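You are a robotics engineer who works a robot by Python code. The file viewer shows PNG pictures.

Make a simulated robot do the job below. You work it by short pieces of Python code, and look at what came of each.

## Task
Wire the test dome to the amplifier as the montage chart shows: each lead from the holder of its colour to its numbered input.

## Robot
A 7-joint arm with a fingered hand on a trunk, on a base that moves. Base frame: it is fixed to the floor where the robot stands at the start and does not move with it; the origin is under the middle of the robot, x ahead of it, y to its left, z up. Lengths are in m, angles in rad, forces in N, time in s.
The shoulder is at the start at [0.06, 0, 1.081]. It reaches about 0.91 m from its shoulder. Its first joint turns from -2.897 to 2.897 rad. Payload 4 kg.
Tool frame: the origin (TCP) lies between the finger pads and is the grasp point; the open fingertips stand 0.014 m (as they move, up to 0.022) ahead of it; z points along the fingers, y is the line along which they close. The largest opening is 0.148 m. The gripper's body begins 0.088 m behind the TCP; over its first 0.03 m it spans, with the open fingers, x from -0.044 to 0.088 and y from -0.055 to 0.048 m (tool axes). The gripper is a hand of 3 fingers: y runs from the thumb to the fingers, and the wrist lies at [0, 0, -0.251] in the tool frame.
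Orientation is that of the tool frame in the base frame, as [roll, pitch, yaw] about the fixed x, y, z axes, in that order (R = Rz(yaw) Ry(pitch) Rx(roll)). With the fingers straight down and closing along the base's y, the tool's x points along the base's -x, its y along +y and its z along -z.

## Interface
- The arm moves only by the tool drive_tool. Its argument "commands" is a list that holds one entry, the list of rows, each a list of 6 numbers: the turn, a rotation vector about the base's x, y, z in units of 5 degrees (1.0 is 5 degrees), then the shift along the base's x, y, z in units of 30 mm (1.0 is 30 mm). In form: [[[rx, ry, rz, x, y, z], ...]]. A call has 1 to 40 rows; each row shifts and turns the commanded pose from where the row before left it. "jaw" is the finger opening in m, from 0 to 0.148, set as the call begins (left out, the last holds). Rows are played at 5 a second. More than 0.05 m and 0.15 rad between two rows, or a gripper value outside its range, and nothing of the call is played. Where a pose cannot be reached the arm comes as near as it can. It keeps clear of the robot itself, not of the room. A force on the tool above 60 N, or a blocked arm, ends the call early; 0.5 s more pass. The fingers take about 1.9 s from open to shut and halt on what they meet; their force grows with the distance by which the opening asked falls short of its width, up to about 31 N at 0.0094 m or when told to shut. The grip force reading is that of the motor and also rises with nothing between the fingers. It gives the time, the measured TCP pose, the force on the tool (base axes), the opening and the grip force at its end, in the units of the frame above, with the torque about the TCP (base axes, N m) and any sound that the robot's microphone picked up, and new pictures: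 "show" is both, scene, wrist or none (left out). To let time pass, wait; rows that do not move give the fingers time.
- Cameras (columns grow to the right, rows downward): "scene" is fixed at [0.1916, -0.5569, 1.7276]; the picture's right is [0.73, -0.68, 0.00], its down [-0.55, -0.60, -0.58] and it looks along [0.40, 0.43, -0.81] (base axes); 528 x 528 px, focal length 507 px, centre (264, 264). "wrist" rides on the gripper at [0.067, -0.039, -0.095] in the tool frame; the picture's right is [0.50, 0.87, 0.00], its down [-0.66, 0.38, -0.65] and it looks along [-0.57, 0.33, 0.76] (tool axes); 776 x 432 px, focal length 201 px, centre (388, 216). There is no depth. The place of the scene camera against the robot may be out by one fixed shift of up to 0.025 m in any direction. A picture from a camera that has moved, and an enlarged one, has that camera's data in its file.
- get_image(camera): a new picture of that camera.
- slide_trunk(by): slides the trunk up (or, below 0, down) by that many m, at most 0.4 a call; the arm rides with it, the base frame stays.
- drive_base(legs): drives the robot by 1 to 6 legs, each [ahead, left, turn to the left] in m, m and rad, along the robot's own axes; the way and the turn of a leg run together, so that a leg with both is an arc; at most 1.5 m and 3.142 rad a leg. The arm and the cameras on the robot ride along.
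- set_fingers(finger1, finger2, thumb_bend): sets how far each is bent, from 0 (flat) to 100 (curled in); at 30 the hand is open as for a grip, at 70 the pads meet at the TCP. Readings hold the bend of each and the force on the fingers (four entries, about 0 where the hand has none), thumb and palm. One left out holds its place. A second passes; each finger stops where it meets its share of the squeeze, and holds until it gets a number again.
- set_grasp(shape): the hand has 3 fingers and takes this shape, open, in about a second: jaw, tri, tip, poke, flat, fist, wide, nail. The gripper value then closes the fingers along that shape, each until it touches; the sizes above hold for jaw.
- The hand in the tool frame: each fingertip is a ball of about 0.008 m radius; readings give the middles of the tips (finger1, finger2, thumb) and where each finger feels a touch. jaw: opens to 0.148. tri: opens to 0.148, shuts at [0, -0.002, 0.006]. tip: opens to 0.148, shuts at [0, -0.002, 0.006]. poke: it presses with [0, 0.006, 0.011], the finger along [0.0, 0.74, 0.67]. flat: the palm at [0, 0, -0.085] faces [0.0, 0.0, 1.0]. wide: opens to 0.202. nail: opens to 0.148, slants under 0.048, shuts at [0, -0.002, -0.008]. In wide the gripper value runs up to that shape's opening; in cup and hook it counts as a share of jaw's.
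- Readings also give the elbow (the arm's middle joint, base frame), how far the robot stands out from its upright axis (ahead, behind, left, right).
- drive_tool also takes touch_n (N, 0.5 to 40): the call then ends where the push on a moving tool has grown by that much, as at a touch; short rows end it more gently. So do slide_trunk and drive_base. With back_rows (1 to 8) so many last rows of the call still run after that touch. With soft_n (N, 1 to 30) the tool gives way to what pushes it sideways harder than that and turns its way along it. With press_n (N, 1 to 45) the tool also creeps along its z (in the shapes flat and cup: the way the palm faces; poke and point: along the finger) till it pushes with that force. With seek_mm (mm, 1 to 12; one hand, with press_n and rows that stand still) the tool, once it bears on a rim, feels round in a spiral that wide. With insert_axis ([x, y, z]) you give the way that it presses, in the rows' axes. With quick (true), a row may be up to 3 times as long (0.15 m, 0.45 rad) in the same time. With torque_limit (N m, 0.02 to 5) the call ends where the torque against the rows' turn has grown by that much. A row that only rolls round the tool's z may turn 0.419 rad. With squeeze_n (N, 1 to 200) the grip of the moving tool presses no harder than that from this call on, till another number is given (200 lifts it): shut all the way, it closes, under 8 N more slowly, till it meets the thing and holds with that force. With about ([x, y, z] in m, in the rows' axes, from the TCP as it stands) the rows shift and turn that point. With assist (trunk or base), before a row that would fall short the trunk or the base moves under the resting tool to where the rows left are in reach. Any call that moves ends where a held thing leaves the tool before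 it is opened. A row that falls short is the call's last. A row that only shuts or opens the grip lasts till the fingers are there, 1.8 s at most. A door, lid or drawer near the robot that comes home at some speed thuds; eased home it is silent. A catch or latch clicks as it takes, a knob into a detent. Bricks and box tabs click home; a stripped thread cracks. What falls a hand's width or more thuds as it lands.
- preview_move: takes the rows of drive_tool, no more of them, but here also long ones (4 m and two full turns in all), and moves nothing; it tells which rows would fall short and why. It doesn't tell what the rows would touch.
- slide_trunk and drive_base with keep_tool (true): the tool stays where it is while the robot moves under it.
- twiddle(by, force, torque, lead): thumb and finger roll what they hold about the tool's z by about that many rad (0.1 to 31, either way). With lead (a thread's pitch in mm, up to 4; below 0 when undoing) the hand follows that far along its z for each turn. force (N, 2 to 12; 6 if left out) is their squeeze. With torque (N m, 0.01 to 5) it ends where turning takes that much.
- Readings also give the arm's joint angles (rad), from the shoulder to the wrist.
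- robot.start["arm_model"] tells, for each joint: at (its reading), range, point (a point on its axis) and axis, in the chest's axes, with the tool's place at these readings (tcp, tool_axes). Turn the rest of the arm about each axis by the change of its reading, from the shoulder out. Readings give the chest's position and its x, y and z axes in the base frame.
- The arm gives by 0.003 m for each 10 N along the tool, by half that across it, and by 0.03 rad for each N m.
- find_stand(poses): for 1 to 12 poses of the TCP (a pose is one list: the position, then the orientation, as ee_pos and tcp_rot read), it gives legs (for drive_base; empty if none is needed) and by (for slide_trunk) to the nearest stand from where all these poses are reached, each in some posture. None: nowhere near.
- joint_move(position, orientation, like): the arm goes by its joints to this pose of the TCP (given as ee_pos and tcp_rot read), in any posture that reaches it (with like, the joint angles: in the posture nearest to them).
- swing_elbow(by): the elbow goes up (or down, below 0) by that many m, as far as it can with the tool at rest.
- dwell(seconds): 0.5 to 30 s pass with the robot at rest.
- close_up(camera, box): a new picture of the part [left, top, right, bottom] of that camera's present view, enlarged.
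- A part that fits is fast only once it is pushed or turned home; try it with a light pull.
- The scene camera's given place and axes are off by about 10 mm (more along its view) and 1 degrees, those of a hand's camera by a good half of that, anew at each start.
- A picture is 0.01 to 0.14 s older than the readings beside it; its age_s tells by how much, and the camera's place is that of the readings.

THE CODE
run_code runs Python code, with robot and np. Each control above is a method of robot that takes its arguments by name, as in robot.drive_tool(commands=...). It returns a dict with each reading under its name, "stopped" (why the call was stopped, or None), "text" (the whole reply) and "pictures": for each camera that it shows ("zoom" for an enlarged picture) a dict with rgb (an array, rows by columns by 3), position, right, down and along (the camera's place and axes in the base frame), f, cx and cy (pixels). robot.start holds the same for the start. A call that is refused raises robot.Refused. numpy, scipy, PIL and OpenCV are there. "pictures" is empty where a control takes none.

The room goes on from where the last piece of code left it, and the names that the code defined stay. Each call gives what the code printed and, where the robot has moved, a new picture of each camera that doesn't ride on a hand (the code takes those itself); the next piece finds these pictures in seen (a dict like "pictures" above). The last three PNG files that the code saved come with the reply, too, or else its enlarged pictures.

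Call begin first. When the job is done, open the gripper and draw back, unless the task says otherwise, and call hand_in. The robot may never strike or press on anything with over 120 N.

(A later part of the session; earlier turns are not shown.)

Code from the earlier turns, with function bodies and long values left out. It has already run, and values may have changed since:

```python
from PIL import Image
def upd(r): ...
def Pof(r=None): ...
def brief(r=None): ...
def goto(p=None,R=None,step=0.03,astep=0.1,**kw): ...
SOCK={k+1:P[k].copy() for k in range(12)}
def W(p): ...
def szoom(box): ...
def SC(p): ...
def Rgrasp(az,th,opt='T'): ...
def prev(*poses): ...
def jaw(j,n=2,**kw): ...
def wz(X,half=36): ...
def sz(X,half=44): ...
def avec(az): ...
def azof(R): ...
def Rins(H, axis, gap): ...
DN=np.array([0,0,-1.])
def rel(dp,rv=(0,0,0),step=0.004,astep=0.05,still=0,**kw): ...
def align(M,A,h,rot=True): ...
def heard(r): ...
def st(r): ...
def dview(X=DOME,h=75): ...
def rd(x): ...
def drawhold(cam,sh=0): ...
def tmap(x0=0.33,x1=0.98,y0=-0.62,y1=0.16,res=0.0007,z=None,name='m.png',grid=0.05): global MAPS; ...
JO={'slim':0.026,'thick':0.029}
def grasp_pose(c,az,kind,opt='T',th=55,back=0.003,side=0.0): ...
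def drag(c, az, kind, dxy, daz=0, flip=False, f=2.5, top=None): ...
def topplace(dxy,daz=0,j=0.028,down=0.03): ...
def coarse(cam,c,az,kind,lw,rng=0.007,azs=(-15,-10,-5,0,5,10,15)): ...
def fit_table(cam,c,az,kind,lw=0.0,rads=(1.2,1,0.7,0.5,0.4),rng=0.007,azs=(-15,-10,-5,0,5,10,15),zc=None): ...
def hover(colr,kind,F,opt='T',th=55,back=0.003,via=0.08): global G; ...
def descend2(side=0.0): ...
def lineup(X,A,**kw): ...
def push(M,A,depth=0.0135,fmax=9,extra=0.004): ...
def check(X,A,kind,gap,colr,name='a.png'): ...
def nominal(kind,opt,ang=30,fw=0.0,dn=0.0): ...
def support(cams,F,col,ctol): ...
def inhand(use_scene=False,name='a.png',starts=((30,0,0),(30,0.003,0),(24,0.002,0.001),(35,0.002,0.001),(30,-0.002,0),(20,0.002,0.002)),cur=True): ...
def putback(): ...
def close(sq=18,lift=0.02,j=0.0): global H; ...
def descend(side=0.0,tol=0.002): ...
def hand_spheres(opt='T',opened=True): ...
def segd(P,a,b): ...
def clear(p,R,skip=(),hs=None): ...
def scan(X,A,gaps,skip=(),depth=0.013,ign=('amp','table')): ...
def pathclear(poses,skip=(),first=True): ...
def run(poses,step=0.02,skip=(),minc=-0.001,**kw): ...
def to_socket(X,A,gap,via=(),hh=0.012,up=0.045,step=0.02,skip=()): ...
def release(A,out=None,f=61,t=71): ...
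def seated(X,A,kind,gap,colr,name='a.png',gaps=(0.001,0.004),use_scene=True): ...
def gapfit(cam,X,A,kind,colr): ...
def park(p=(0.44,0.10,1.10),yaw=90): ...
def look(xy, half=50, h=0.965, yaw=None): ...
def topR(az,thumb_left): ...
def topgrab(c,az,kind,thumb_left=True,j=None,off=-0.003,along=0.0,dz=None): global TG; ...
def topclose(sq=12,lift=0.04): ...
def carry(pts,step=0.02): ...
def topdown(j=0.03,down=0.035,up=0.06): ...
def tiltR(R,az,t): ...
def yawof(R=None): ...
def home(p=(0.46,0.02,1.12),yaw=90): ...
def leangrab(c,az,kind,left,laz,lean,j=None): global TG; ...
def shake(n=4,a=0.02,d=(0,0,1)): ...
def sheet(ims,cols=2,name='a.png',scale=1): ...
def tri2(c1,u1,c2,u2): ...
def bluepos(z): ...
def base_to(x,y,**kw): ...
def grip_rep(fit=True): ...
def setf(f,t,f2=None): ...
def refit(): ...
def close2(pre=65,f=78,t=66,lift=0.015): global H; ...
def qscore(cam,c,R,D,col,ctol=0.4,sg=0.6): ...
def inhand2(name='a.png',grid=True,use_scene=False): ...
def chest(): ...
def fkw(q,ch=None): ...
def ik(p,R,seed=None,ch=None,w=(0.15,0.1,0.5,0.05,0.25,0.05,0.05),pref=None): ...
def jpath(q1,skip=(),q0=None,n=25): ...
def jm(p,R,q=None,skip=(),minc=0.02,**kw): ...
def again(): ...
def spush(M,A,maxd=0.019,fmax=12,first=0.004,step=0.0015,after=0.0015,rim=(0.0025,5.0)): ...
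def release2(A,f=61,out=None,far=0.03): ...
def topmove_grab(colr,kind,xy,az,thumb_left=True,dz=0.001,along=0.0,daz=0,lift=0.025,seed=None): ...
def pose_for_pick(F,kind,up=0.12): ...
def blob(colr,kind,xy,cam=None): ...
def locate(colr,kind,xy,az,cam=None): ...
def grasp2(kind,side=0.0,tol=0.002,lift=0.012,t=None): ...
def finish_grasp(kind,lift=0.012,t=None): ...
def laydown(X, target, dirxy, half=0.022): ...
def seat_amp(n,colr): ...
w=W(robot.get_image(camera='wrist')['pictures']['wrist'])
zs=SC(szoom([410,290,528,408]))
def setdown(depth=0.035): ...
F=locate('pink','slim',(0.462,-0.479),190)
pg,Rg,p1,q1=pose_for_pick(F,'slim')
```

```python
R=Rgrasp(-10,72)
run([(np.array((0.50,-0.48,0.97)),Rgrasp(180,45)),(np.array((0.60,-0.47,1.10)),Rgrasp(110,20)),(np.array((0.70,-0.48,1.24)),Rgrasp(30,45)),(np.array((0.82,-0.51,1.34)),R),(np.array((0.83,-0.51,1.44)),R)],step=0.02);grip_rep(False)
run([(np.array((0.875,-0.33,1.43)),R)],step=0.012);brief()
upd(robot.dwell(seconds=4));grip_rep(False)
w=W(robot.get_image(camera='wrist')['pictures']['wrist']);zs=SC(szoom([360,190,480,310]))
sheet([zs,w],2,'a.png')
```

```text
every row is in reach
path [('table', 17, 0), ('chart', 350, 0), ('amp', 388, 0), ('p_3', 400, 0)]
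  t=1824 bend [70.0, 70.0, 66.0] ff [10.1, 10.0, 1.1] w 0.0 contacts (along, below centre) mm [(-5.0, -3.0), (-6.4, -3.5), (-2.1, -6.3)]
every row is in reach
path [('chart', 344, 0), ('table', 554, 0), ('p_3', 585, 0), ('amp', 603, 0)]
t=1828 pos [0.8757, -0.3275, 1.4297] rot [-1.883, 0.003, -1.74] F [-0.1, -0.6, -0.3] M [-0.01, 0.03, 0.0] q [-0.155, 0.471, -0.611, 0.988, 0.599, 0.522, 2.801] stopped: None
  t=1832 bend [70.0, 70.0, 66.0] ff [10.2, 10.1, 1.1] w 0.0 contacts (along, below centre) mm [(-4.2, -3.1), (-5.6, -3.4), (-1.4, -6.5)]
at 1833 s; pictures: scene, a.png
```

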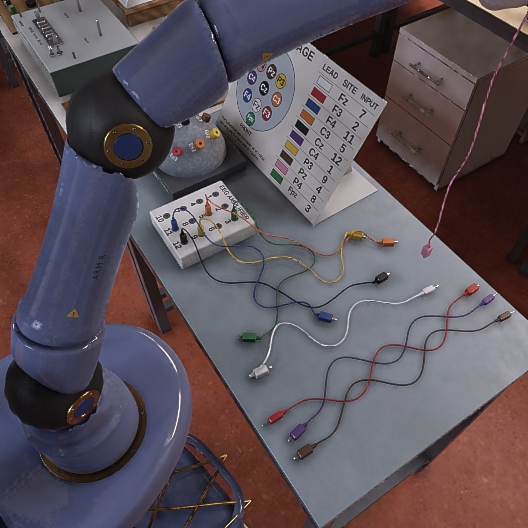

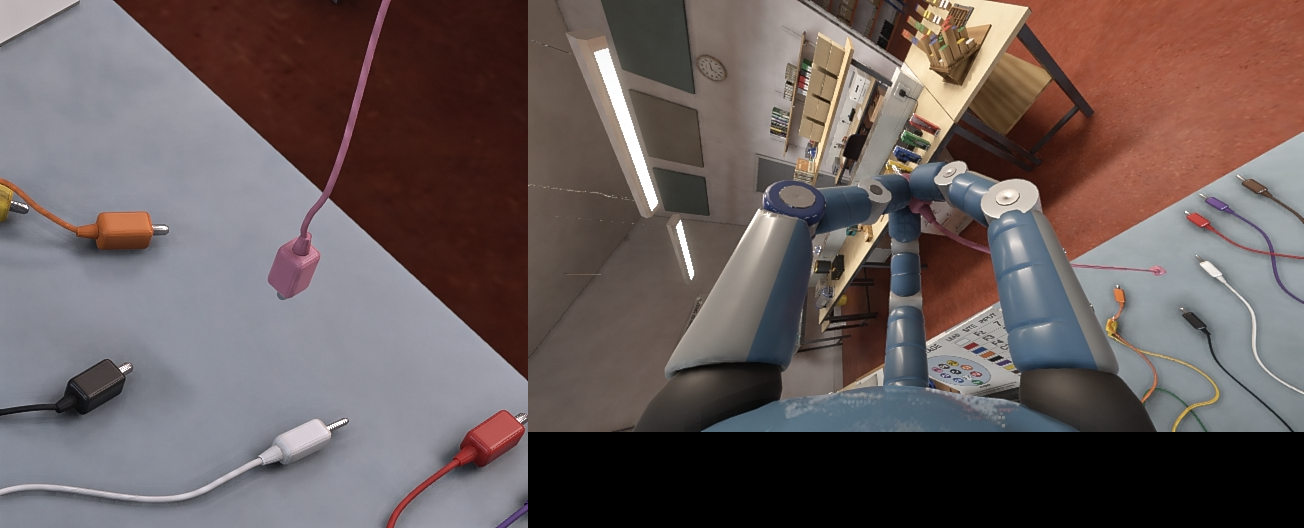

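```python
X,e=tri2(zs,(294,267),w,(1159-528,270));print(X,e,X-Pof())
laydown(X,(0.835,-0.31),(-0.6,0.8))
run([(np.array((0.74,-0.17,1.24)),Rgrasp(5,50)),(np.array((0.65,-0.05,1.13)),Rgrasp(25,5)),(np.array((0.575,0.06,1.06)),Rgrasp(35,-30))],step=0.02);brief()
inhand2(name='b.png',grid=False)
w=wz(SOCK[8]+[0,0,0.04],130)[0];zs=sz(SOCK[8]+[0,0,0.04],50)
sheet([zs,w],2,'a.png')
```

```text
[ 0.8368 -0.3325  0.9147] [np.float64(0.002146120813644045), np.float64(0.002146120813643965)] [-0.0389 -0.0051 -0.515 ]
every row is in reach
path [('chart', 325, 0), ('table', 533, 0), ('p_3', 575, 0), ('amp', 591, 0)]
every row is in reach
path [('chart', 231, 2), ('p_3', 452, 2), ('table', 453, 2), ('amp', 472, 2)]
every row is in reach
path [('p_5', 109, 2), ('p_9', 117, 2), ('p_11', 119, 2), ('p_3', 125, 2)]
t=1850 pos [0.5754, 0.0608, 1.0593] rot [2.619, 0.001, -0.965] F [-0.2, 0.5, 0.6] M [0.0, -0.02, 0.04] q [-0.815, 0.986, -0.646, 0.848, 0.4, 1.943, 2.876] stopped: None
inhand [-0.1883  1.0673  9.2801] [-0.0046 -0.5836  0.812 ] fw 6.9 dn 6.3 ang 35.7 support 110 rms 0.08
  t=1850 bend [70.0, 70.0, 66.0] ff [9.9, 10.0, 1.1] w 0.0 contacts (along, below centre) mm [(-5.5, -3.9), (-5.3, -3.5), (-1.9, -6.4)]
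at 1850 s; pictures: scene, b.png, a.png
```

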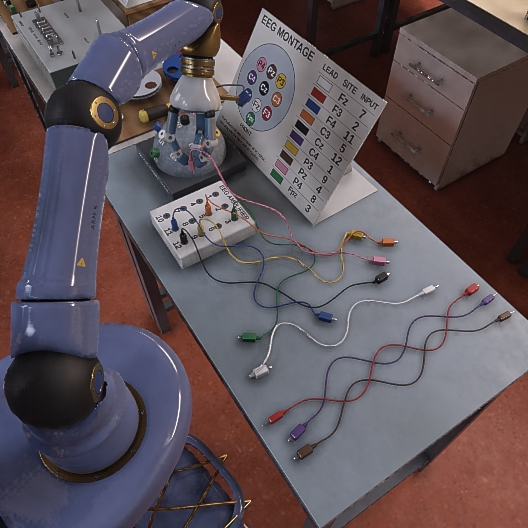

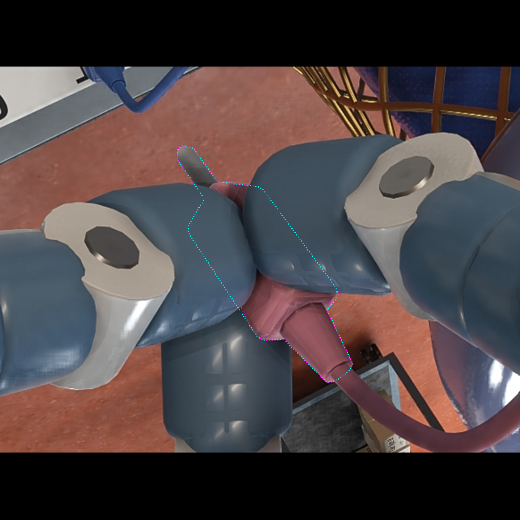

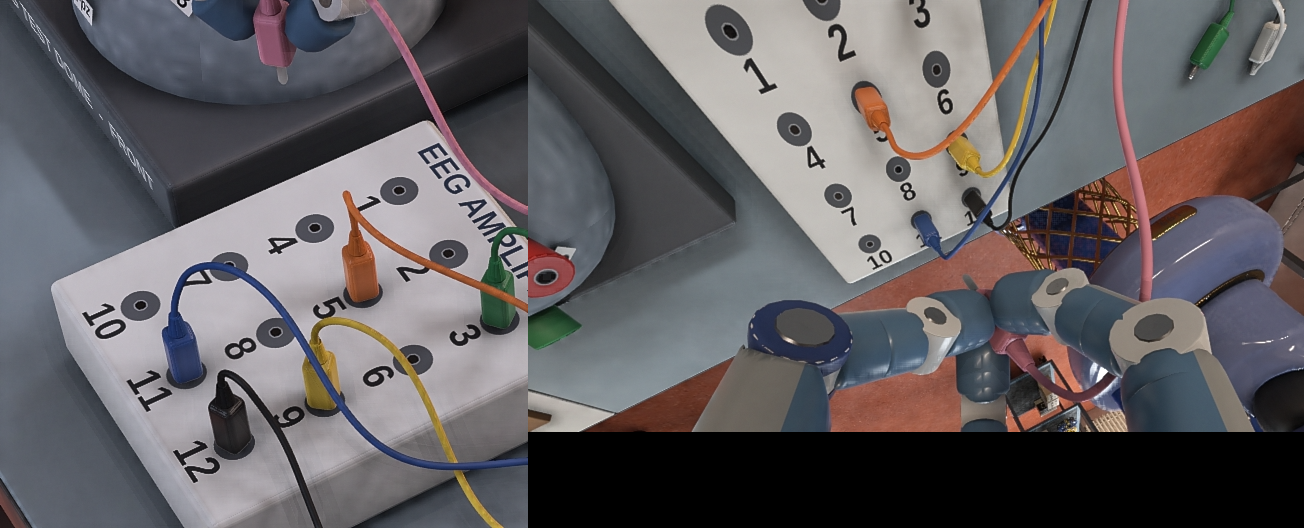

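```python
scan(SOCK[8],DN,[-150,-145,-140,-135,-65,-60,-55])
to_socket(SOCK[8],DN,avec(-145),step=0.012)
M=lineup(SOCK[8],DN)
```

```text
-150 [('p_9', 8.7), ('p_5', 9.5), ('p_11', 9.6)] amp 7.2
-145 [('p_11', 7.9), ('p_5', 9.1), ('p_9', 10.3)] amp 7.2
-140 [('p_11', 6.4), ('p_5', 7.4), ('p_9', 12.0)] amp 7.2
-135 [('p_11', 5.0), ('p_5', 5.9), ('p_9', 13.4)] amp 7.2
-65 [('p_5', 5.4), ('p_11', 6.6), ('p_9', 12.8)] amp 7.2
-60 [('p_5', 6.9), ('p_11', 8.1), ('p_9', 11.2)] amp 7.2
-55 [('p_5', 8.5), ('p_9', 9.6), ('p_11', 9.9)] amp 7.2
path [('p_11', 14, 1), ('p_9', 16, 1), ('p_5', 17, 1), ('amp', 32, 1)]
every row is in reach
path [('p_5', 45, 0), ('p_11', 46, 0), ('p_9', 47, 0), ('p_12', 64, 0)]
F [1.4, -1.0, -1.2]
every row is in reach
path [('p_11', 14, 0), ('p_9', 16, 0), ('p_5', 17, 0), ('amp', 32, 0)]
t=1854 pos [0.5582, 0.0656, 0.9419] rot [2.512, -0.005, -0.96] F [-0.4, -1.0, 0.2] M [-0.03, -0.01, 0.0] q [-0.831, 1.168, -0.595, 0.906, 0.424, 1.815, 2.894] stopped: None
w 0.0 gf 10.1 bend [70.0, 70.0, 66.0] ff [10.0, 10.0, 0.1, 0.0, 1.1, 0.0] F [-0.4, -1.0, 0.2] 
  tips [[0.0107, 0.0006, 0.0033], [-0.011, 0.0005, 0.0035], [-0.0001, -0.0075, 0.0002]] 
  touch [[0.006, 0.0012, 0.0033], [-0.0052, 0.0005, 0.0028], [0.0006, -0.0032, 0.0039]]
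ring [(array([-0.1451,  0.7666,  0.1533]), np.float32(83.12442)), (array([ 0.1062, -0.3506, -0.2159]), np.float32(52.556633))] 
 h 12.1 lat [ 0.041  -1.3994  0.    ] tilt 1.2 inhand [0.021  0.8918 8.8988] [-0.0128 -0.5734  0.8192] n [118, 126] rms 0.12
ring [(array([ 0.6001,  0.0881, -0.6668]), np.float32(80.06092)), (array([ 0.1217, -0.3339, -0.1964]), np.float32(43.3208))] 
 h 3.3 lat [-0.7936  0.6314  0.    ] tilt 0.4 inhand [-0.5654  1.3293  9.9288] [-0.0118 -0.5659  0.8244] n [106, 121] rms 0.11
at 1855 s; pictures: scene, a.png
```

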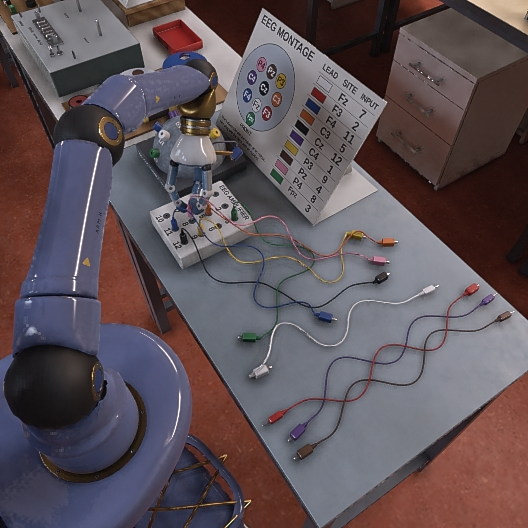

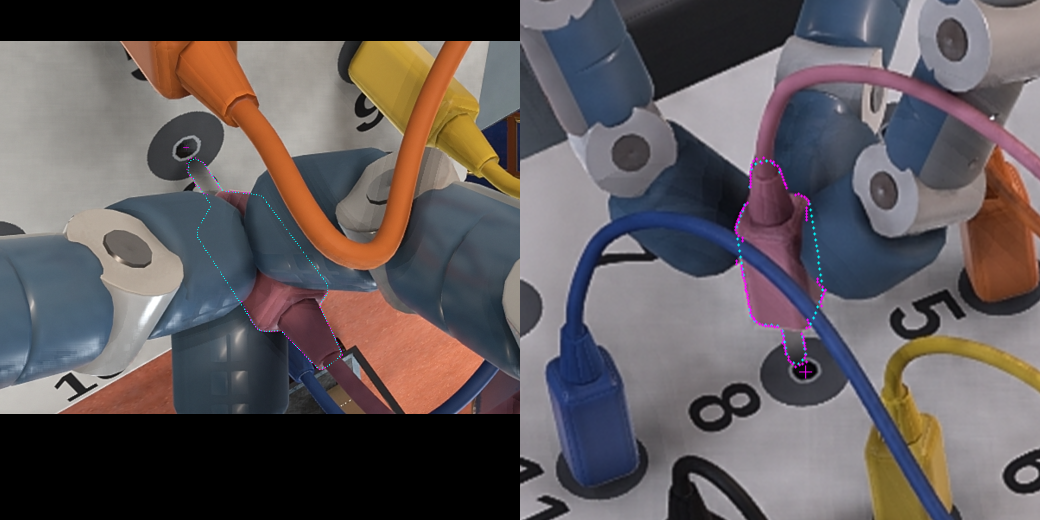

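```python
seat_amp(8,'pink')
goto([0.50,0.06,1.13]);home((0.44,0.04,1.15))
tmap(0.34,0.94,-0.58,0.14,0.0007)
```

```text
d 1.1 fa 0.8 fl 0.8 [10.3, 10.2, 1.3] [] 
d 2.9 fa 1.9 fl 0.9 [10.5, 10.3, 1.4] [] 
d 4.1 fa 2.5 fl 0.8 [10.6, 10.9, 1.5] [] 
d 5.2 fa 1.9 fl 1.2 [10.5, 10.7, 1.5] [] 
d 6.5 fa 3.5 fl 1.0 [10.7, 10.8, 1.5] [] 
d 7.8 fa 4.7 fl 1.1 [11.0, 11.2, 1.5] [] 
d 8.8 fa 6.8 fl 2.5 [10.3, 9.8, 7.7] [] 
d 9.5 fa 7.3 fl 1.8 [10.5, 10.7, 1.6] [] 
d 12.4 fa 6.8 fl 2.7 [10.6, 11.1, 2.7] [] 
d 13.0 fa 6.9 fl 2.8 [10.7, 11.1, 2.8] ['heard: snap'] 
after d 13.9 fa 8.7 []
unloaded 9.0 -> [1.67, 1.46, 4.56] []
[0.0, 0.1, 0.0, 0.1, 2.2, 0.0] [2.3, 1.5, -1.5] [] [-0.0009, -0.0069, 0.0013]
[0.2, 0.9, 0.4] None []
[-0.6, -0.6, -0.1] None []
pink gap -0.4 score 0.73
t=1882 pos [0.4407, 0.0406, 1.1511] rot [3.137, 0.0, 1.574] F [0.5, 0.3, 0.0] M [-0.04, -0.02, 0.04] q [-0.75, 0.033, -0.04, 1.84, -0.002, 1.265, 0.723] stopped: None
at 1882 s; pictures: scene, a.png, m.png
```

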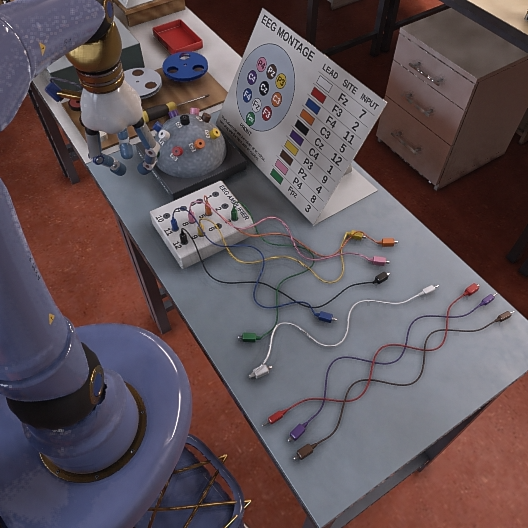

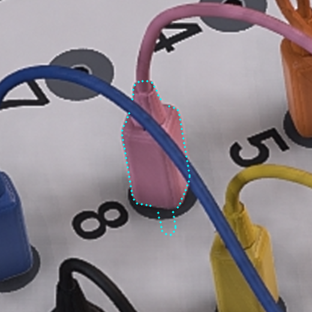

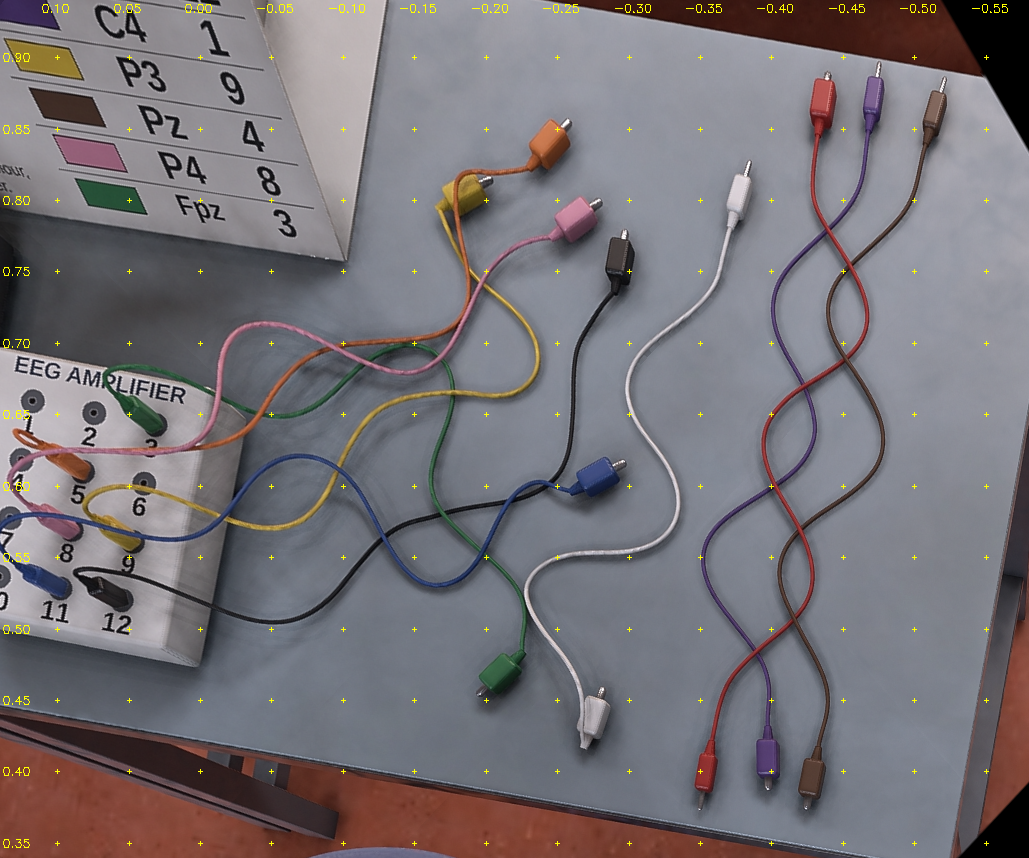

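```python
def pick(colr,kind,xy,az,seed7=None,narrow=False,**kw):
    global F
    F=locate(colr,kind,xy,az)
    pg,Rg,p1,q1=pose_for_pick(F,kind,up=0.10);a=azof(F['R'])%360
    seed=None if 40<a<300 else [q1+0.3,0.8,0.4,1.8,0,-0.2,2.5]
    jaw(JO[kind],1);jm(p1,Rg,seed=seed)
    hover(colr,kind,F)
    if narrow: jaw({'slim':0.019,'thick':0.023}[kind],4)
    grasp2(kind,**kw);brief()
pick('white','slim',(0.81,-0.378),-17)
scan(SOCK[7],DN,[-180,-165,-150,-135,-120,-105,-90,-60,-45,-30,0,30])
```

```text
located white [ 0.8027 -0.3772  0.8579] az -16.7 187 0.13
q [ 0.45  0.61  0.22  1.96  0.27 -0.4   2.81]
jpath [('chart', 95), ('p_3', 107), ('table', 119), ('p_9', 131)] z 0.99..1.15 mid [ 0.68 -0.05  1.05] lowest elbow/wrist 1.14
t=1885 pos [0.7743, -0.3675, 0.9915] rot [-2.182, -0.002, -1.862] F [-0.6, -0.2, 0.2] M [-0.01, -0.01, 0.02] q [0.473, 0.609, 0.255, 1.963, 0.309, -0.403, 2.761] stopped: None
every row is in reach
t=1887 pos [0.7739, -0.368, 0.8888] rot [-2.184, 0.008, -1.864] F [0.0, 0.1, 0.4] M [-0.02, -0.01, -0.02] q [0.627, 0.911, 0.436, 1.927, 0.267, -0.639, 2.628] stopped: None
wrist [ 0.8041 -0.3788  0.858 ] az -16.2 129 0.11 diff [ 1.4285 -1.5385  0.1198] cam-ee [ 0.3734 -1.0925  0.1221]
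touch dz -0.4 xy [-1.2183  0.8943] [1.2, 1.8, 0.1, 0.1, 0.0, 0.0] [0.7, 0.2, 2.7] [[0.0207, 0.0171, 0.0114], [-0.0208, 0.0172, 0.0115], None]
w 0.011 gf 20.0 bend [69.0, 69.0, 69.0] ff [16.3, 16.0, 0.0, 0.0, 9.6, 0.0] F [0.1, 0.7, 0.1] 
  tips [[0.0105, 0.0031, 0.0041], [-0.0115, 0.0022, 0.0039], [-0.0002, -0.004, 0.002]] 
  touch [[0.0068, 0.0026, 0.0035], [-0.0063, 0.0028, 0.0035], [0.0006, 0.0003, 0.0055]]
w 0.0109 gf 19.8 bend [69.0, 69.0, 69.0] ff [17.3, 17.4, 0.0, 0.1, 8.4, 0.1] F [-0.2, -0.1, -0.6] 
  tips [[0.0105, 0.0031, 0.0041], [-0.0109, 0.0044, 0.0038], [-0.0002, -0.004, 0.002]] 
  touch [[0.006, 0.0029, 0.0046], [-0.0056, 0.0029, 0.0034], [-0.0003, -0.0001, 0.0045]]
inhand [-0.5775 -0.3321 10.4788] [-0.0272 -0.5626  0.8263] fw 8.9 dn 5.6 ang 34.3 support 69 rms 0.09
  t=1898 bend [70.0, 70.0, 66.0] ff [11.3, 11.3, 0.5] w 0.0009 contacts (along, below centre) mm [(-6.2, -3.1), (-4.9, -2.2), (-1.8, -5.7)]
t=1898 pos [0.7988, -0.3768, 0.8794] rot [-2.18, -0.005, -1.855] F [0.6, -0.5, -0.3] M [0.01, 0.03, 0.01] q [0.59, 0.965, 0.405, 1.812, 0.267, -0.588, 2.611] stopped: None
-180 [('p_8', -1.2), ('p_5', 21.2), ('p_11', 27.6)] amp 9.1
-165 [('p_8', 3.7), ('p_5', 15.8), ('p_11', 32.3)] amp 9.1
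-150 [('p_8', 8.9), ('p_5', 13.3), ('h_orange', 34.5)] amp 9.1
-135 [('p_8', 13.2), ('p_5', 14.5), ('h_red', 25.4)] amp 9.1
-120 [('h_orange', 10.8), ('p_8', 18.1), ('p_5', 18.2)] amp 9.1
-105 [('h_orange', 6.4), ('dome', 16.6), ('h_red', 19.3)] amp 9.1
-90 [('h_red', 5.7), ('dome', 15.8), ('p_8', 19.9)] amp 9.1
-60 [('p_8', 10.6), ('p_11', 12.2), ('p_5', 38.2)] amp 9.1
-45 [('p_8', 6.1), ('p_11', 12.7), ('p_5', 34.0)] amp 9.1
-30 [('p_8', -0.1), ('p_11', 17.6), ('p_5', 29.4)] amp 9.1
0 [('p_8', 1.1), ('p_11', 16.3), ('p_5', 19.1)] amp 9.1
30 [('p_11', -8.3), ('p_8', 11.7), ('p_5', 12.1)] amp 9.1
at 1897 s; pictures: scene, a.png, b.png
```

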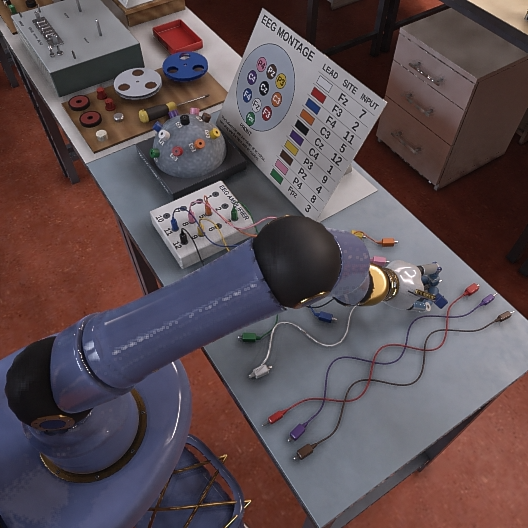

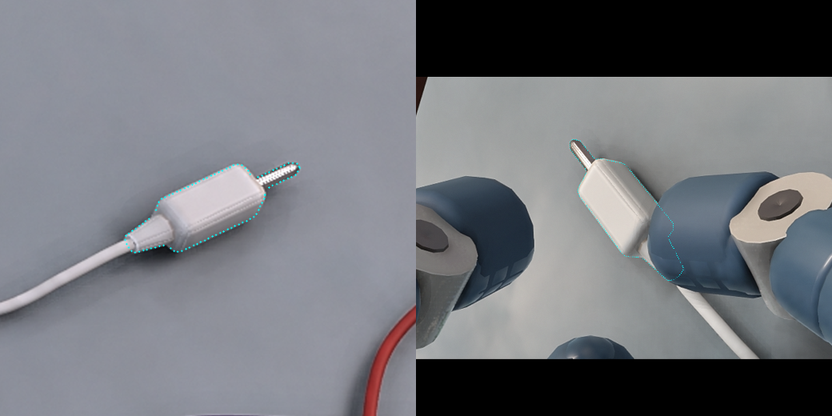

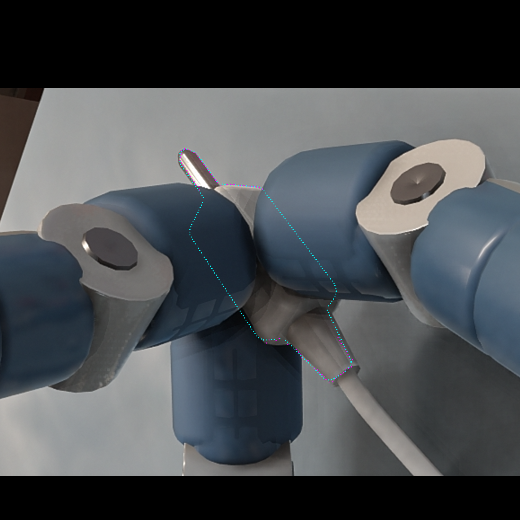

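```python
R=Rgrasp(5,55)
run([(np.array((0.76,-0.36,1.0)),Rgrasp(-10,55)),(np.array((0.62,-0.31,1.24)),R),(np.array((0.53,-0.29,1.37)),R),(np.array((0.53,-0.29,1.44)),R),(np.array((0.73,-0.34,1.44)),R)],step=0.015);grip_rep(False);brief()
base_to(0.11,-0.10,keep_tool=True)
upd(robot.dwell(seconds=3));grip_rep(False);brief()
w=W(robot.get_image(camera='wrist')['pictures']['wrist']);zs=SC(szoom([315,235,435,355]))
sheet([zs,w],2,'a.png')
```

```text
would fall short: row 4 (row 4: joint 3 at its end (1 is at the shoulder); short by 0.047 m and 0.0 rad; another posture of the arm reaches the last pose; with assist the robot looks for a place from which the rows are in reach)
Traceback (most recent call last):
  File "code192", line 2, in <module>
    run([(np.array((0.76,-0.36,1.0)),Rgrasp(-10,55)),(np.array((0.62,-0.31,1.24)),R),(np.array((0.53,-0.29,1.37)),R),(np.array((0.53,-0.29,1.44)),R),(np.array((0.73,-0.34,1.44)),R)],step=0.015);grip_rep(False);brief()
    ~~~^^^^^^^^^^^^^^^^^^^^^^^^^^^^^^^^^^^^^^^^^^^^^^^^^^^^^^^^^^^^^^^^^^^^^^^^^^^^^^^^^^^^^^^^^^^^^^^^^^^^^^^^^^^^^^^^^^^^^^^^^^^^^^^^^^^^^^^^^^^^^^^^^^^^^^^^^^^^^^^^^^^^^^^^^^^^^^^^^^^^^^^^^^
  File "code69", line 13, in run
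    if not txt.startswith('every'): raise Exception('reach')
                                    ^^^^^^^^^^^^^^^^^^^^^^^^
Exception: reach
at 1897 s; pictures: scene
```

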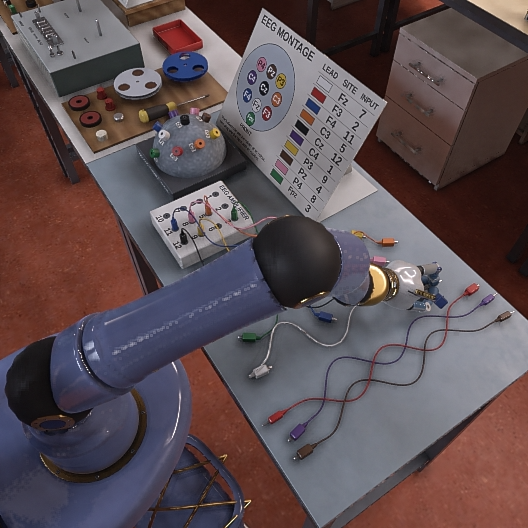

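```python
def tryrun(make,opts,**kw):
    for o in opts:
        poses=make(*o);t=prev(*poses).split('\n')[0]
        if t.startswith('every'): print('option',o);run(poses,**kw);return o
        print(o,t[:90])
    raise Exception('no option')
o=tryrun(lambda a,t:[(np.array((0.76,-0.36,1.0)),Rgrasp(a/2,55)),(np.array((0.62,-0.31,1.24)),Rgrasp(a,t)),(np.array((0.54,-0.29,1.37)),Rgrasp(a,t)),(np.array((0.54,-0.29,1.44)),Rgrasp(a,t)),(np.array((0.73,-0.32,1.44)),Rgrasp(a,t))],[(30,55),(30,45),(45,55),(20,40),(30,70)],step=0.015);grip_rep(False);brief()
base_to(0.11,-0.10,keep_tool=True)
upd(robot.dwell(seconds=3));grip_rep(False);brief()
w=W(robot.get_image(camera='wrist')['pictures']['wrist']);zs=SC(szoom([315,235,435,355]))
sheet([zs,w],2,'a.png')
```

```text
option (30, 55)
every row is in reach
path [('table', 18, 0), ('chart', 214, 0), ('amp', 288, 0), ('p_3', 296, 0)]
  t=1912 bend [70.0, 70.0, 66.0] ff [11.1, 11.0, 0.6] w 0.0011 contacts (along, below centre) mm [(-5.6, -2.6), (-5.9, -3.1), (-1.5, -5.2)]
t=1912 pos [0.7276, -0.3212, 1.4414] rot [-2.175, 0.0, -1.048] F [-0.2, 0.4, -1.2] M [-0.04, -0.01, -0.04] q [1.094, 0.62, 1.395, 0.789, -0.169, 1.29, 2.555] stopped: None
base [0.1052, -0.1387, 0.012] None [0.7273, -0.3221, 1.4422]
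  t=1919 bend [70.0, 70.0, 66.0] ff [10.9, 10.8, 0.5] w 0.0011 contacts (along, below centre) mm [(-6.6, -2.7), (-5.7, -1.8), (-2.1, -5.9)]
t=1919 pos [0.7276, -0.3219, 1.4422] rot [-2.179, -0.003, -1.05] F [0.4, -0.7, -0.2] M [-0.03, 0.03, 0.0] q [0.916, 0.733, 1.288, 0.405, -0.232, 1.529, 2.452] stopped: None
at 1919 s; pictures: scene, a.png
```

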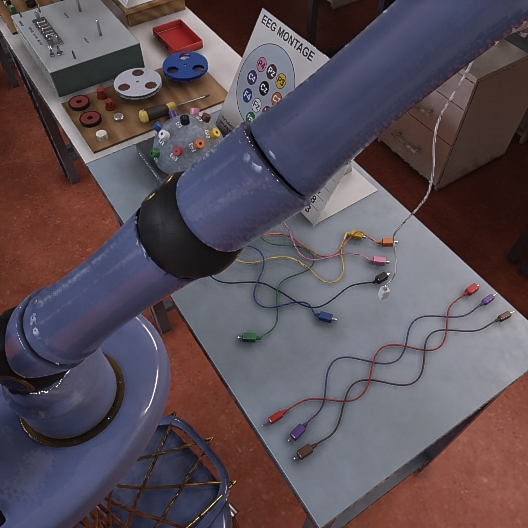

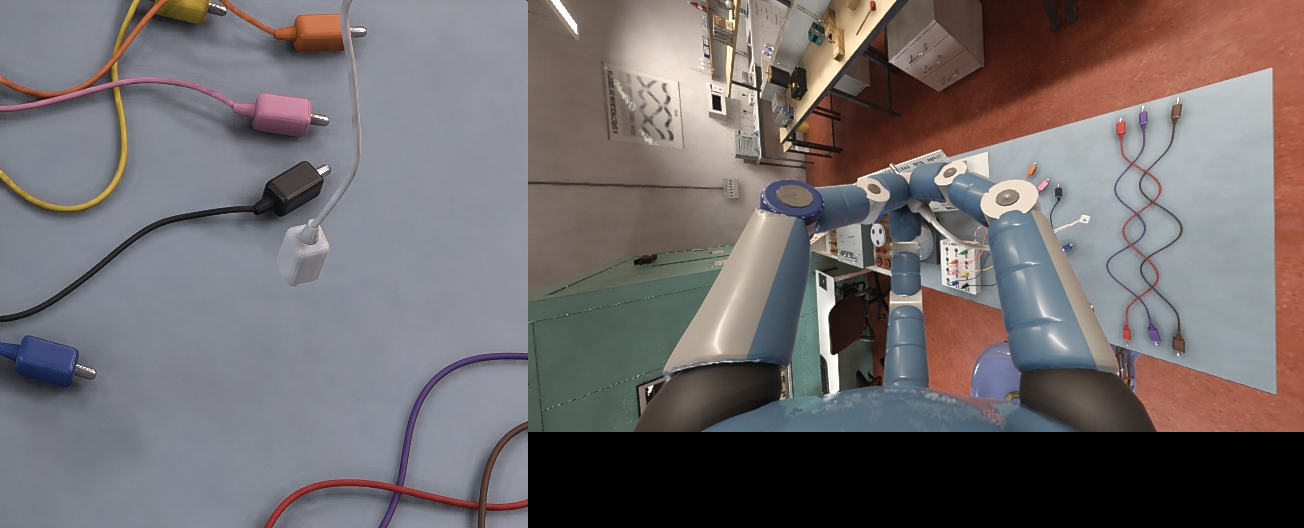

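```python
X,e=tri2(zs,(303,254),w,(1085-528,219));print(X,e,X-Pof())
laydown(X,(0.69,-0.325),(-0.29,0.96))
run([(np.array((0.66,-0.15,1.23)),Rgrasp(35,35)),(np.array((0.60,-0.03,1.12)),Rgrasp(42,0))],step=0.02)
base_to(0.115,-0.06,keep_tool=True)
to_socket(SOCK[7],DN,avec(-137),via=[(np.array((0.565,0.09,1.06)),Rgrasp(43,-30))],step=0.015)
M=lineup(SOCK[7],DN,lw=0.6)
```

```text
[ 0.6819 -0.3416  0.9379] [np.float64(0.0001946907751753184), np.float64(0.00019469077517535687)] [-0.0457 -0.0197 -0.5043]
every row is in reach
path [('chart', 375, 0), ('table', 526, 0), ('p_3', 554, 0), ('amp', 571, 0)]
every row is in reach
path [('chart', 292, 2), ('p_3', 429, 2), ('table', 446, 2), ('amp', 450, 2)]
every row is in reach
path [('p_3', 173, 1), ('p_9', 175, 1), ('p_5', 183, 1), ('p_8', 188, 1)]
base [0.118, -0.064, 0.01] None [0.6005, -0.0306, 1.1218]
path [('p_8', 18, 2), ('p_5', 24, 2), ('amp', 34, 2), ('h_red', 39, 2)]
every row is in reach
path [('p_8', 49, 1), ('p_5', 55, 1), ('p_11', 62, 1), ('h_red', 63, 1)]
F [0.0, -0.2, 0.2]
every row is in reach
path [('p_8', 18, 0), ('p_5', 24, 0), ('amp', 34, 0), ('h_red', 39, 0)]
t=1941 pos [0.5629, 0.1071, 0.9439] rot [2.547, -0.027, -0.802] F [0.0, 0.4, -0.2] M [-0.02, -0.01, -0.02] q [-0.414, 0.855, 0.129, 1.382, -0.246, 1.497, 3.014] stopped: None
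w 0.0007 gf 11.5 bend [70.0, 70.0, 66.0] ff [10.9, 10.8, 0.0, 0.1, 0.7, 0.0] F [0.0, 0.4, -0.2] 
  tips [[0.0108, 0.0013, 0.004], [-0.0108, 0.0021, 0.0043], [0.0, -0.01, 0.0019]] 
  touch [[0.0065, 0.0014, 0.0042], [-0.0065, 0.0012, 0.0049], [0.0007, -0.0036, 0.0047]]
ring [(array([ 0.3485, -1.498 , -0.1439]), np.float32(97.06189)), (array([ 0.1202, -0.3778, -0.2478]), np.float32(54.193596))] 
 h 14.0 lat [ 1.1083 -0.012   0.    ] tilt 5.4 inhand [-0.8575  0.5529 10.6784] [ 0.0041 -0.6337  0.7736] n [115, 140] rms 0.14
ring [(array([-0.5561,  1.5961,  0.3245]), np.float32(83.86567)), (array([ 0.2465, -0.4452, -0.244 ]), np.float32(35.52974))] 
 h 2.3 lat [ 0.3021 -0.3916  0.    ] tilt 1.8 inhand [-0.9777  0.7253 10.6381] [ 0.0205 -0.6539  0.7563] n [109, 129] rms 0.12
at 1942 s; pictures: scene, a.png
```

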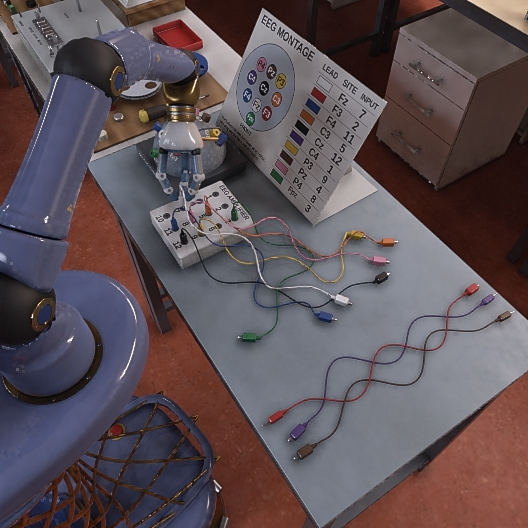

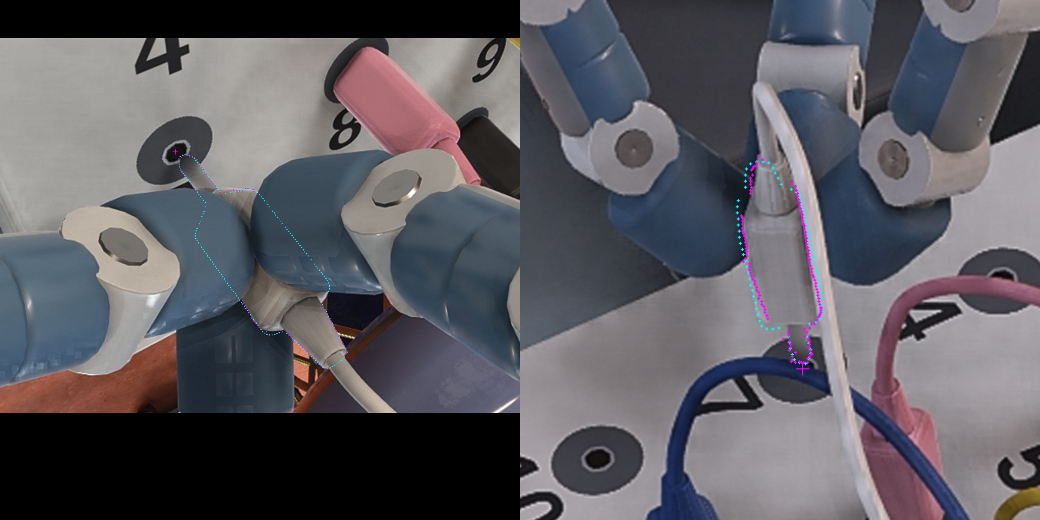

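```python
seat_amp(7,'white')
goto([0.50,0.08,1.13]);home((0.44,0.06,1.15))
tmap(0.34,0.94,-0.58,0.14,0.0007)
```

```text
d 3.3 fa 0.1 fl 0.9 [11.0, 10.7, 0.4] [] 
d 4.9 fa 2.2 fl 0.6 [11.3, 10.9, 0.6] [] 
d 6.7 fa 1.9 fl 0.9 [11.3, 10.9, 0.5] [] 
d 8.8 fa 3.0 fl 1.0 [11.4, 11.3, 0.6] [] 
d 8.8 fa 3.2 fl 0.9 [11.5, 11.2, 0.5] [] 
d 8.6 fa 4.8 fl 1.5 [12.4, 11.3, 0.2] [] 
d 10.5 fa 6.7 fl 1.3 [12.6, 11.9, 0.4] [] 
d 11.4 fa 7.8 fl 0.9 [13.1, 12.6, 0.1] [] 
d 12.8 fa 5.5 fl 1.1 [12.8, 12.3, 0.2] ['heard: snap'] 
after d 14.6 fa 6.5 []
unloaded 6.3 -> [0.16, -0.59, 4.37] []
[0.0, 0.0, 0.0, 0.0, 0.8, 0.0] [1.2, 0.2, -1.0] [] [0.0001, -0.0067, 0.0009]
[0.4, -0.8, -0.2] None []
[0.5, -0.7, 0.3] None []
white gap -0.2 score 0.49
t=1966 pos [0.4402, 0.0607, 1.1497] rot [3.138, 0.004, 1.575] F [-0.2, 0.1, 0.0] M [0.03, 0.03, -0.02] q [-0.428, -0.192, -0.005, 2.077, -0.005, 1.258, 0.433] stopped: None
at 1966 s; pictures: scene, a.png, m.png
```

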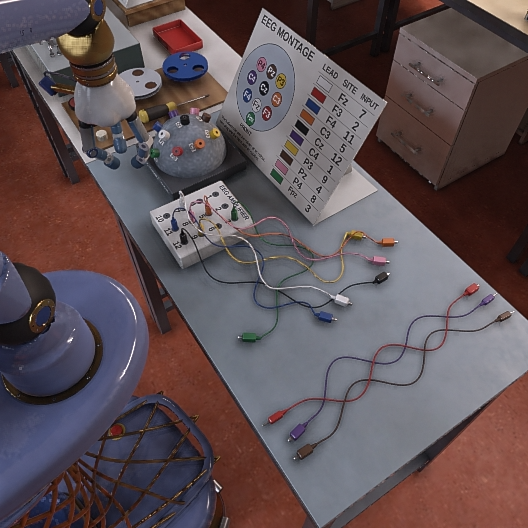

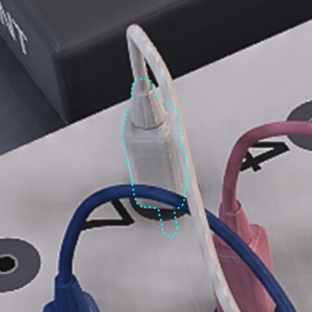

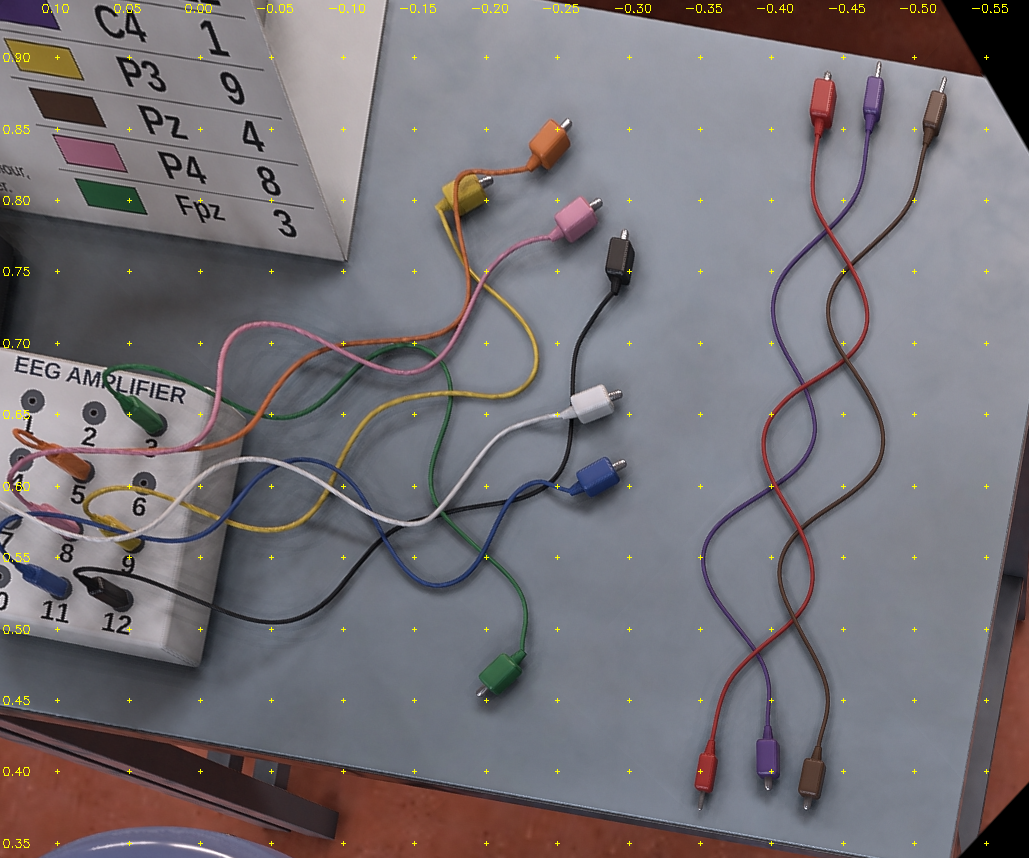

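```python
base_to(0.03,-0.29)
F=topmove_grab('brown','thick',(0.395,-0.43),172,thumb_left=True,dz=0.002,lift=0.03)
carry([(0.42,-0.39,0.93,165),(0.435,-0.32,0.93,150),(0.435,-0.312,0.90,150)],step=0.012)
topdown(j=0.032,down=0.04,up=0.08)
sheet([Image.open('a.png'),szoom([230,330,380,480])],2,'b.png')
```

```text
base [0.03, -0.2872, 0.009] None [0.3523, -0.1645, 1.1491]
located brown [ 0.3948 -0.4283  0.8595] az 168.7 153 0.10
q [ 0.45  0.19  0.    2.24 -0.    0.72 -1.81]
jpath [('table', 115), ('p_12', 285), ('amp', 294), ('p_9', 298)] z 0.98..1.15 mid [ 0.41 -0.29  1.07] lowest elbow/wrist 1.23
t=1972 pos [0.3944, -0.4281, 0.9827] rot [-3.139, -0.002, 2.945] F [-0.9, 0.2, -0.1] M [0.0, 0.01, 0.0] q [0.442, 0.183, -0.007, 2.236, 0.0, 0.724, -1.812] stopped: None
every row is in reach
down [ 0.7731 -1.1213  0.2   ] [0.0, 0.0, 0.0, 0.1, 0.0, 0.0] None
w 0.0182 gf 8.3 bend [70.0, 67.0, 64.0] ff [4.2, 7.0, 0.0, 0.0, 11.2, 0.0] F [0.1, 0.9, 0.4] 
  tips [[0.0088, 0.0068, 0.0042], [-0.0131, 0.0077, 0.0045], [-0.0006, -0.019, 0.0054]] 
  touch [[0.0065, 0.0007, 0.0054], [-0.0104, 0.0038, 0.0041], [0.001, -0.0133, 0.0063]]
every row is in reach
path [('table', 33, 2), ('amp', 280, 2), ('p_12', 296, 2), ('p_9', 303, 2)]
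placed at [0.4364, -0.3129, 0.8667] True [5.6, 6.8, 0.0, 0.0, 12.7, 0.0]
at 1997 s; pictures: scene, a.png, b.png
```

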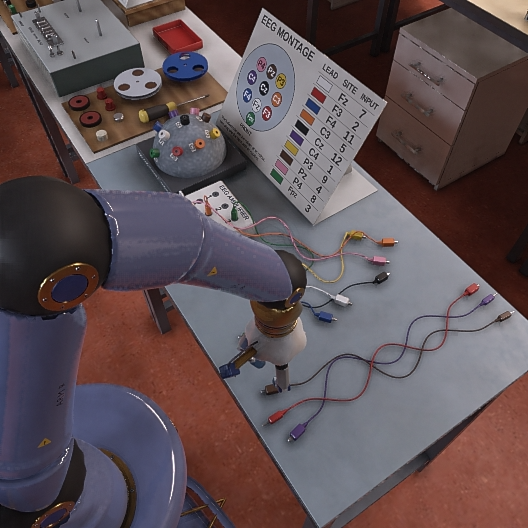

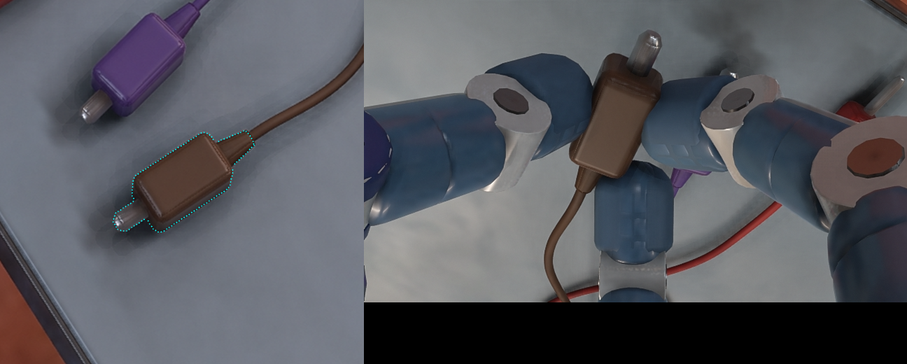

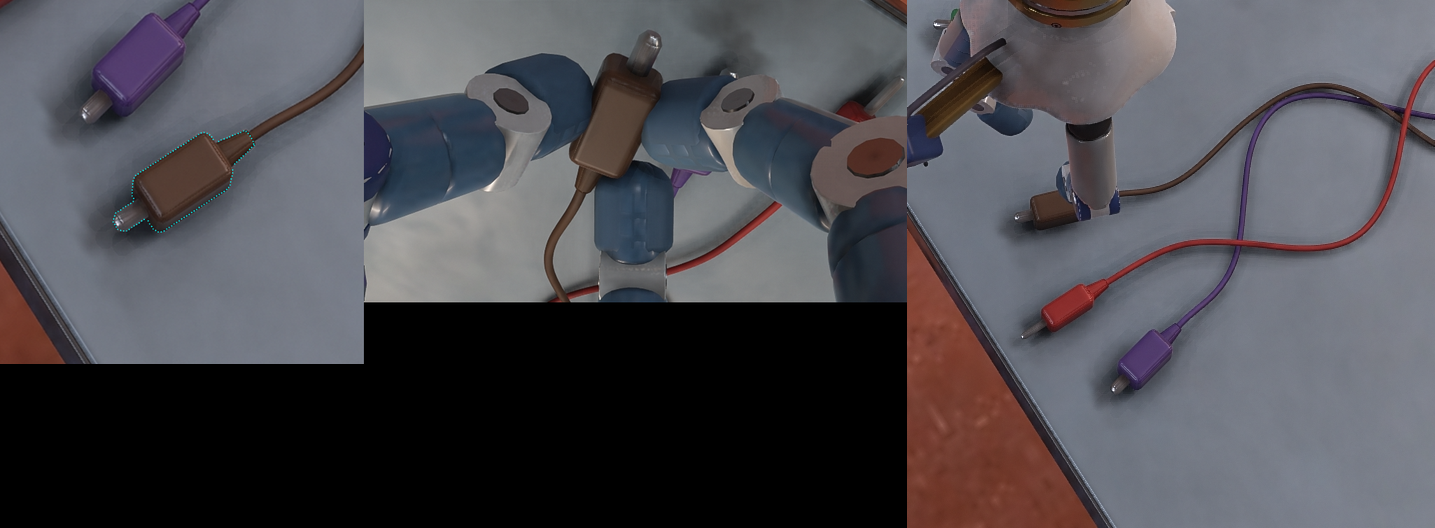

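```python
goto(Pof()+[0,0,0.06])
F=topmove_grab('red','slim',(0.398,-0.354),170,thumb_left=True,dz=0.001,lift=0.03)
carry([(0.42,-0.34,0.94,165),(0.44,-0.275,0.94,150),(0.437,-0.258,0.90,155)],step=0.012)
topdown(j=0.028,down=0.04,up=0.08)
home((0.38,-0.05,1.15))
tmap(0.34,0.94,-0.58,-0.14,0.0007)
```

```text
located red [ 0.3994 -0.3538  0.8579] az 170.1 216 0.10
q [ 0.23  0.14  0.    2.3  -0.    0.7  -1.62]
jpath [('table', 115), ('amp', 313), ('p_12', 321), ('p_9', 327)] z 0.98..1.01 mid [ 0.42 -0.33  0.99] lowest elbow/wrist 1.23
t=2000 pos [0.3975, -0.3539, 0.9836] rot [3.138, 0.0, 2.967] F [-0.2, 0.5, 0.5] M [0.02, 0.01, -0.02] q [0.206, 0.133, -0.03, 2.304, 0.012, 0.703, -1.628] stopped: None
every row is in reach
down [ 1.6849 -0.4152  0.2   ] [0.0, 0.0, 0.0, 0.1, 0.0, 0.1] None
w 0.017 gf 12.2 bend [70.0, 69.0, 64.0] ff [4.9, 9.4, 0.1, 0.1, 13.2, 0.0] F [-0.5, -0.3, -0.5] 
  tips [[0.0079, 0.0042, 0.0032], [-0.0097, 0.0061, 0.0046], [0.0001, -0.0171, 0.0053]] 
  touch [[0.0064, -0.0015, 0.0052], [-0.0072, 0.0013, 0.0049], [0.0004, -0.0121, 0.0053]]
every row is in reach
path [('table', 33, 2), ('amp', 231, 2), ('p_12', 248, 2), ('p_9', 258, 2)]
placed at [0.4397, -0.2587, 0.8661] True [5.1, 9.1, 0.1, 0.0, 13.4, 0.0]
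t=2028 pos [0.3793, -0.0503, 1.1494] rot [-3.141, 0.006, 1.57] F [-0.1, -0.1, -0.7] M [0.01, 0.0, 0.0] q [-0.445, 0.054, 0.236, 1.817, -0.017, 1.274, 0.695] stopped: None
at 2028 s; pictures: scene, a.png, m.png
```

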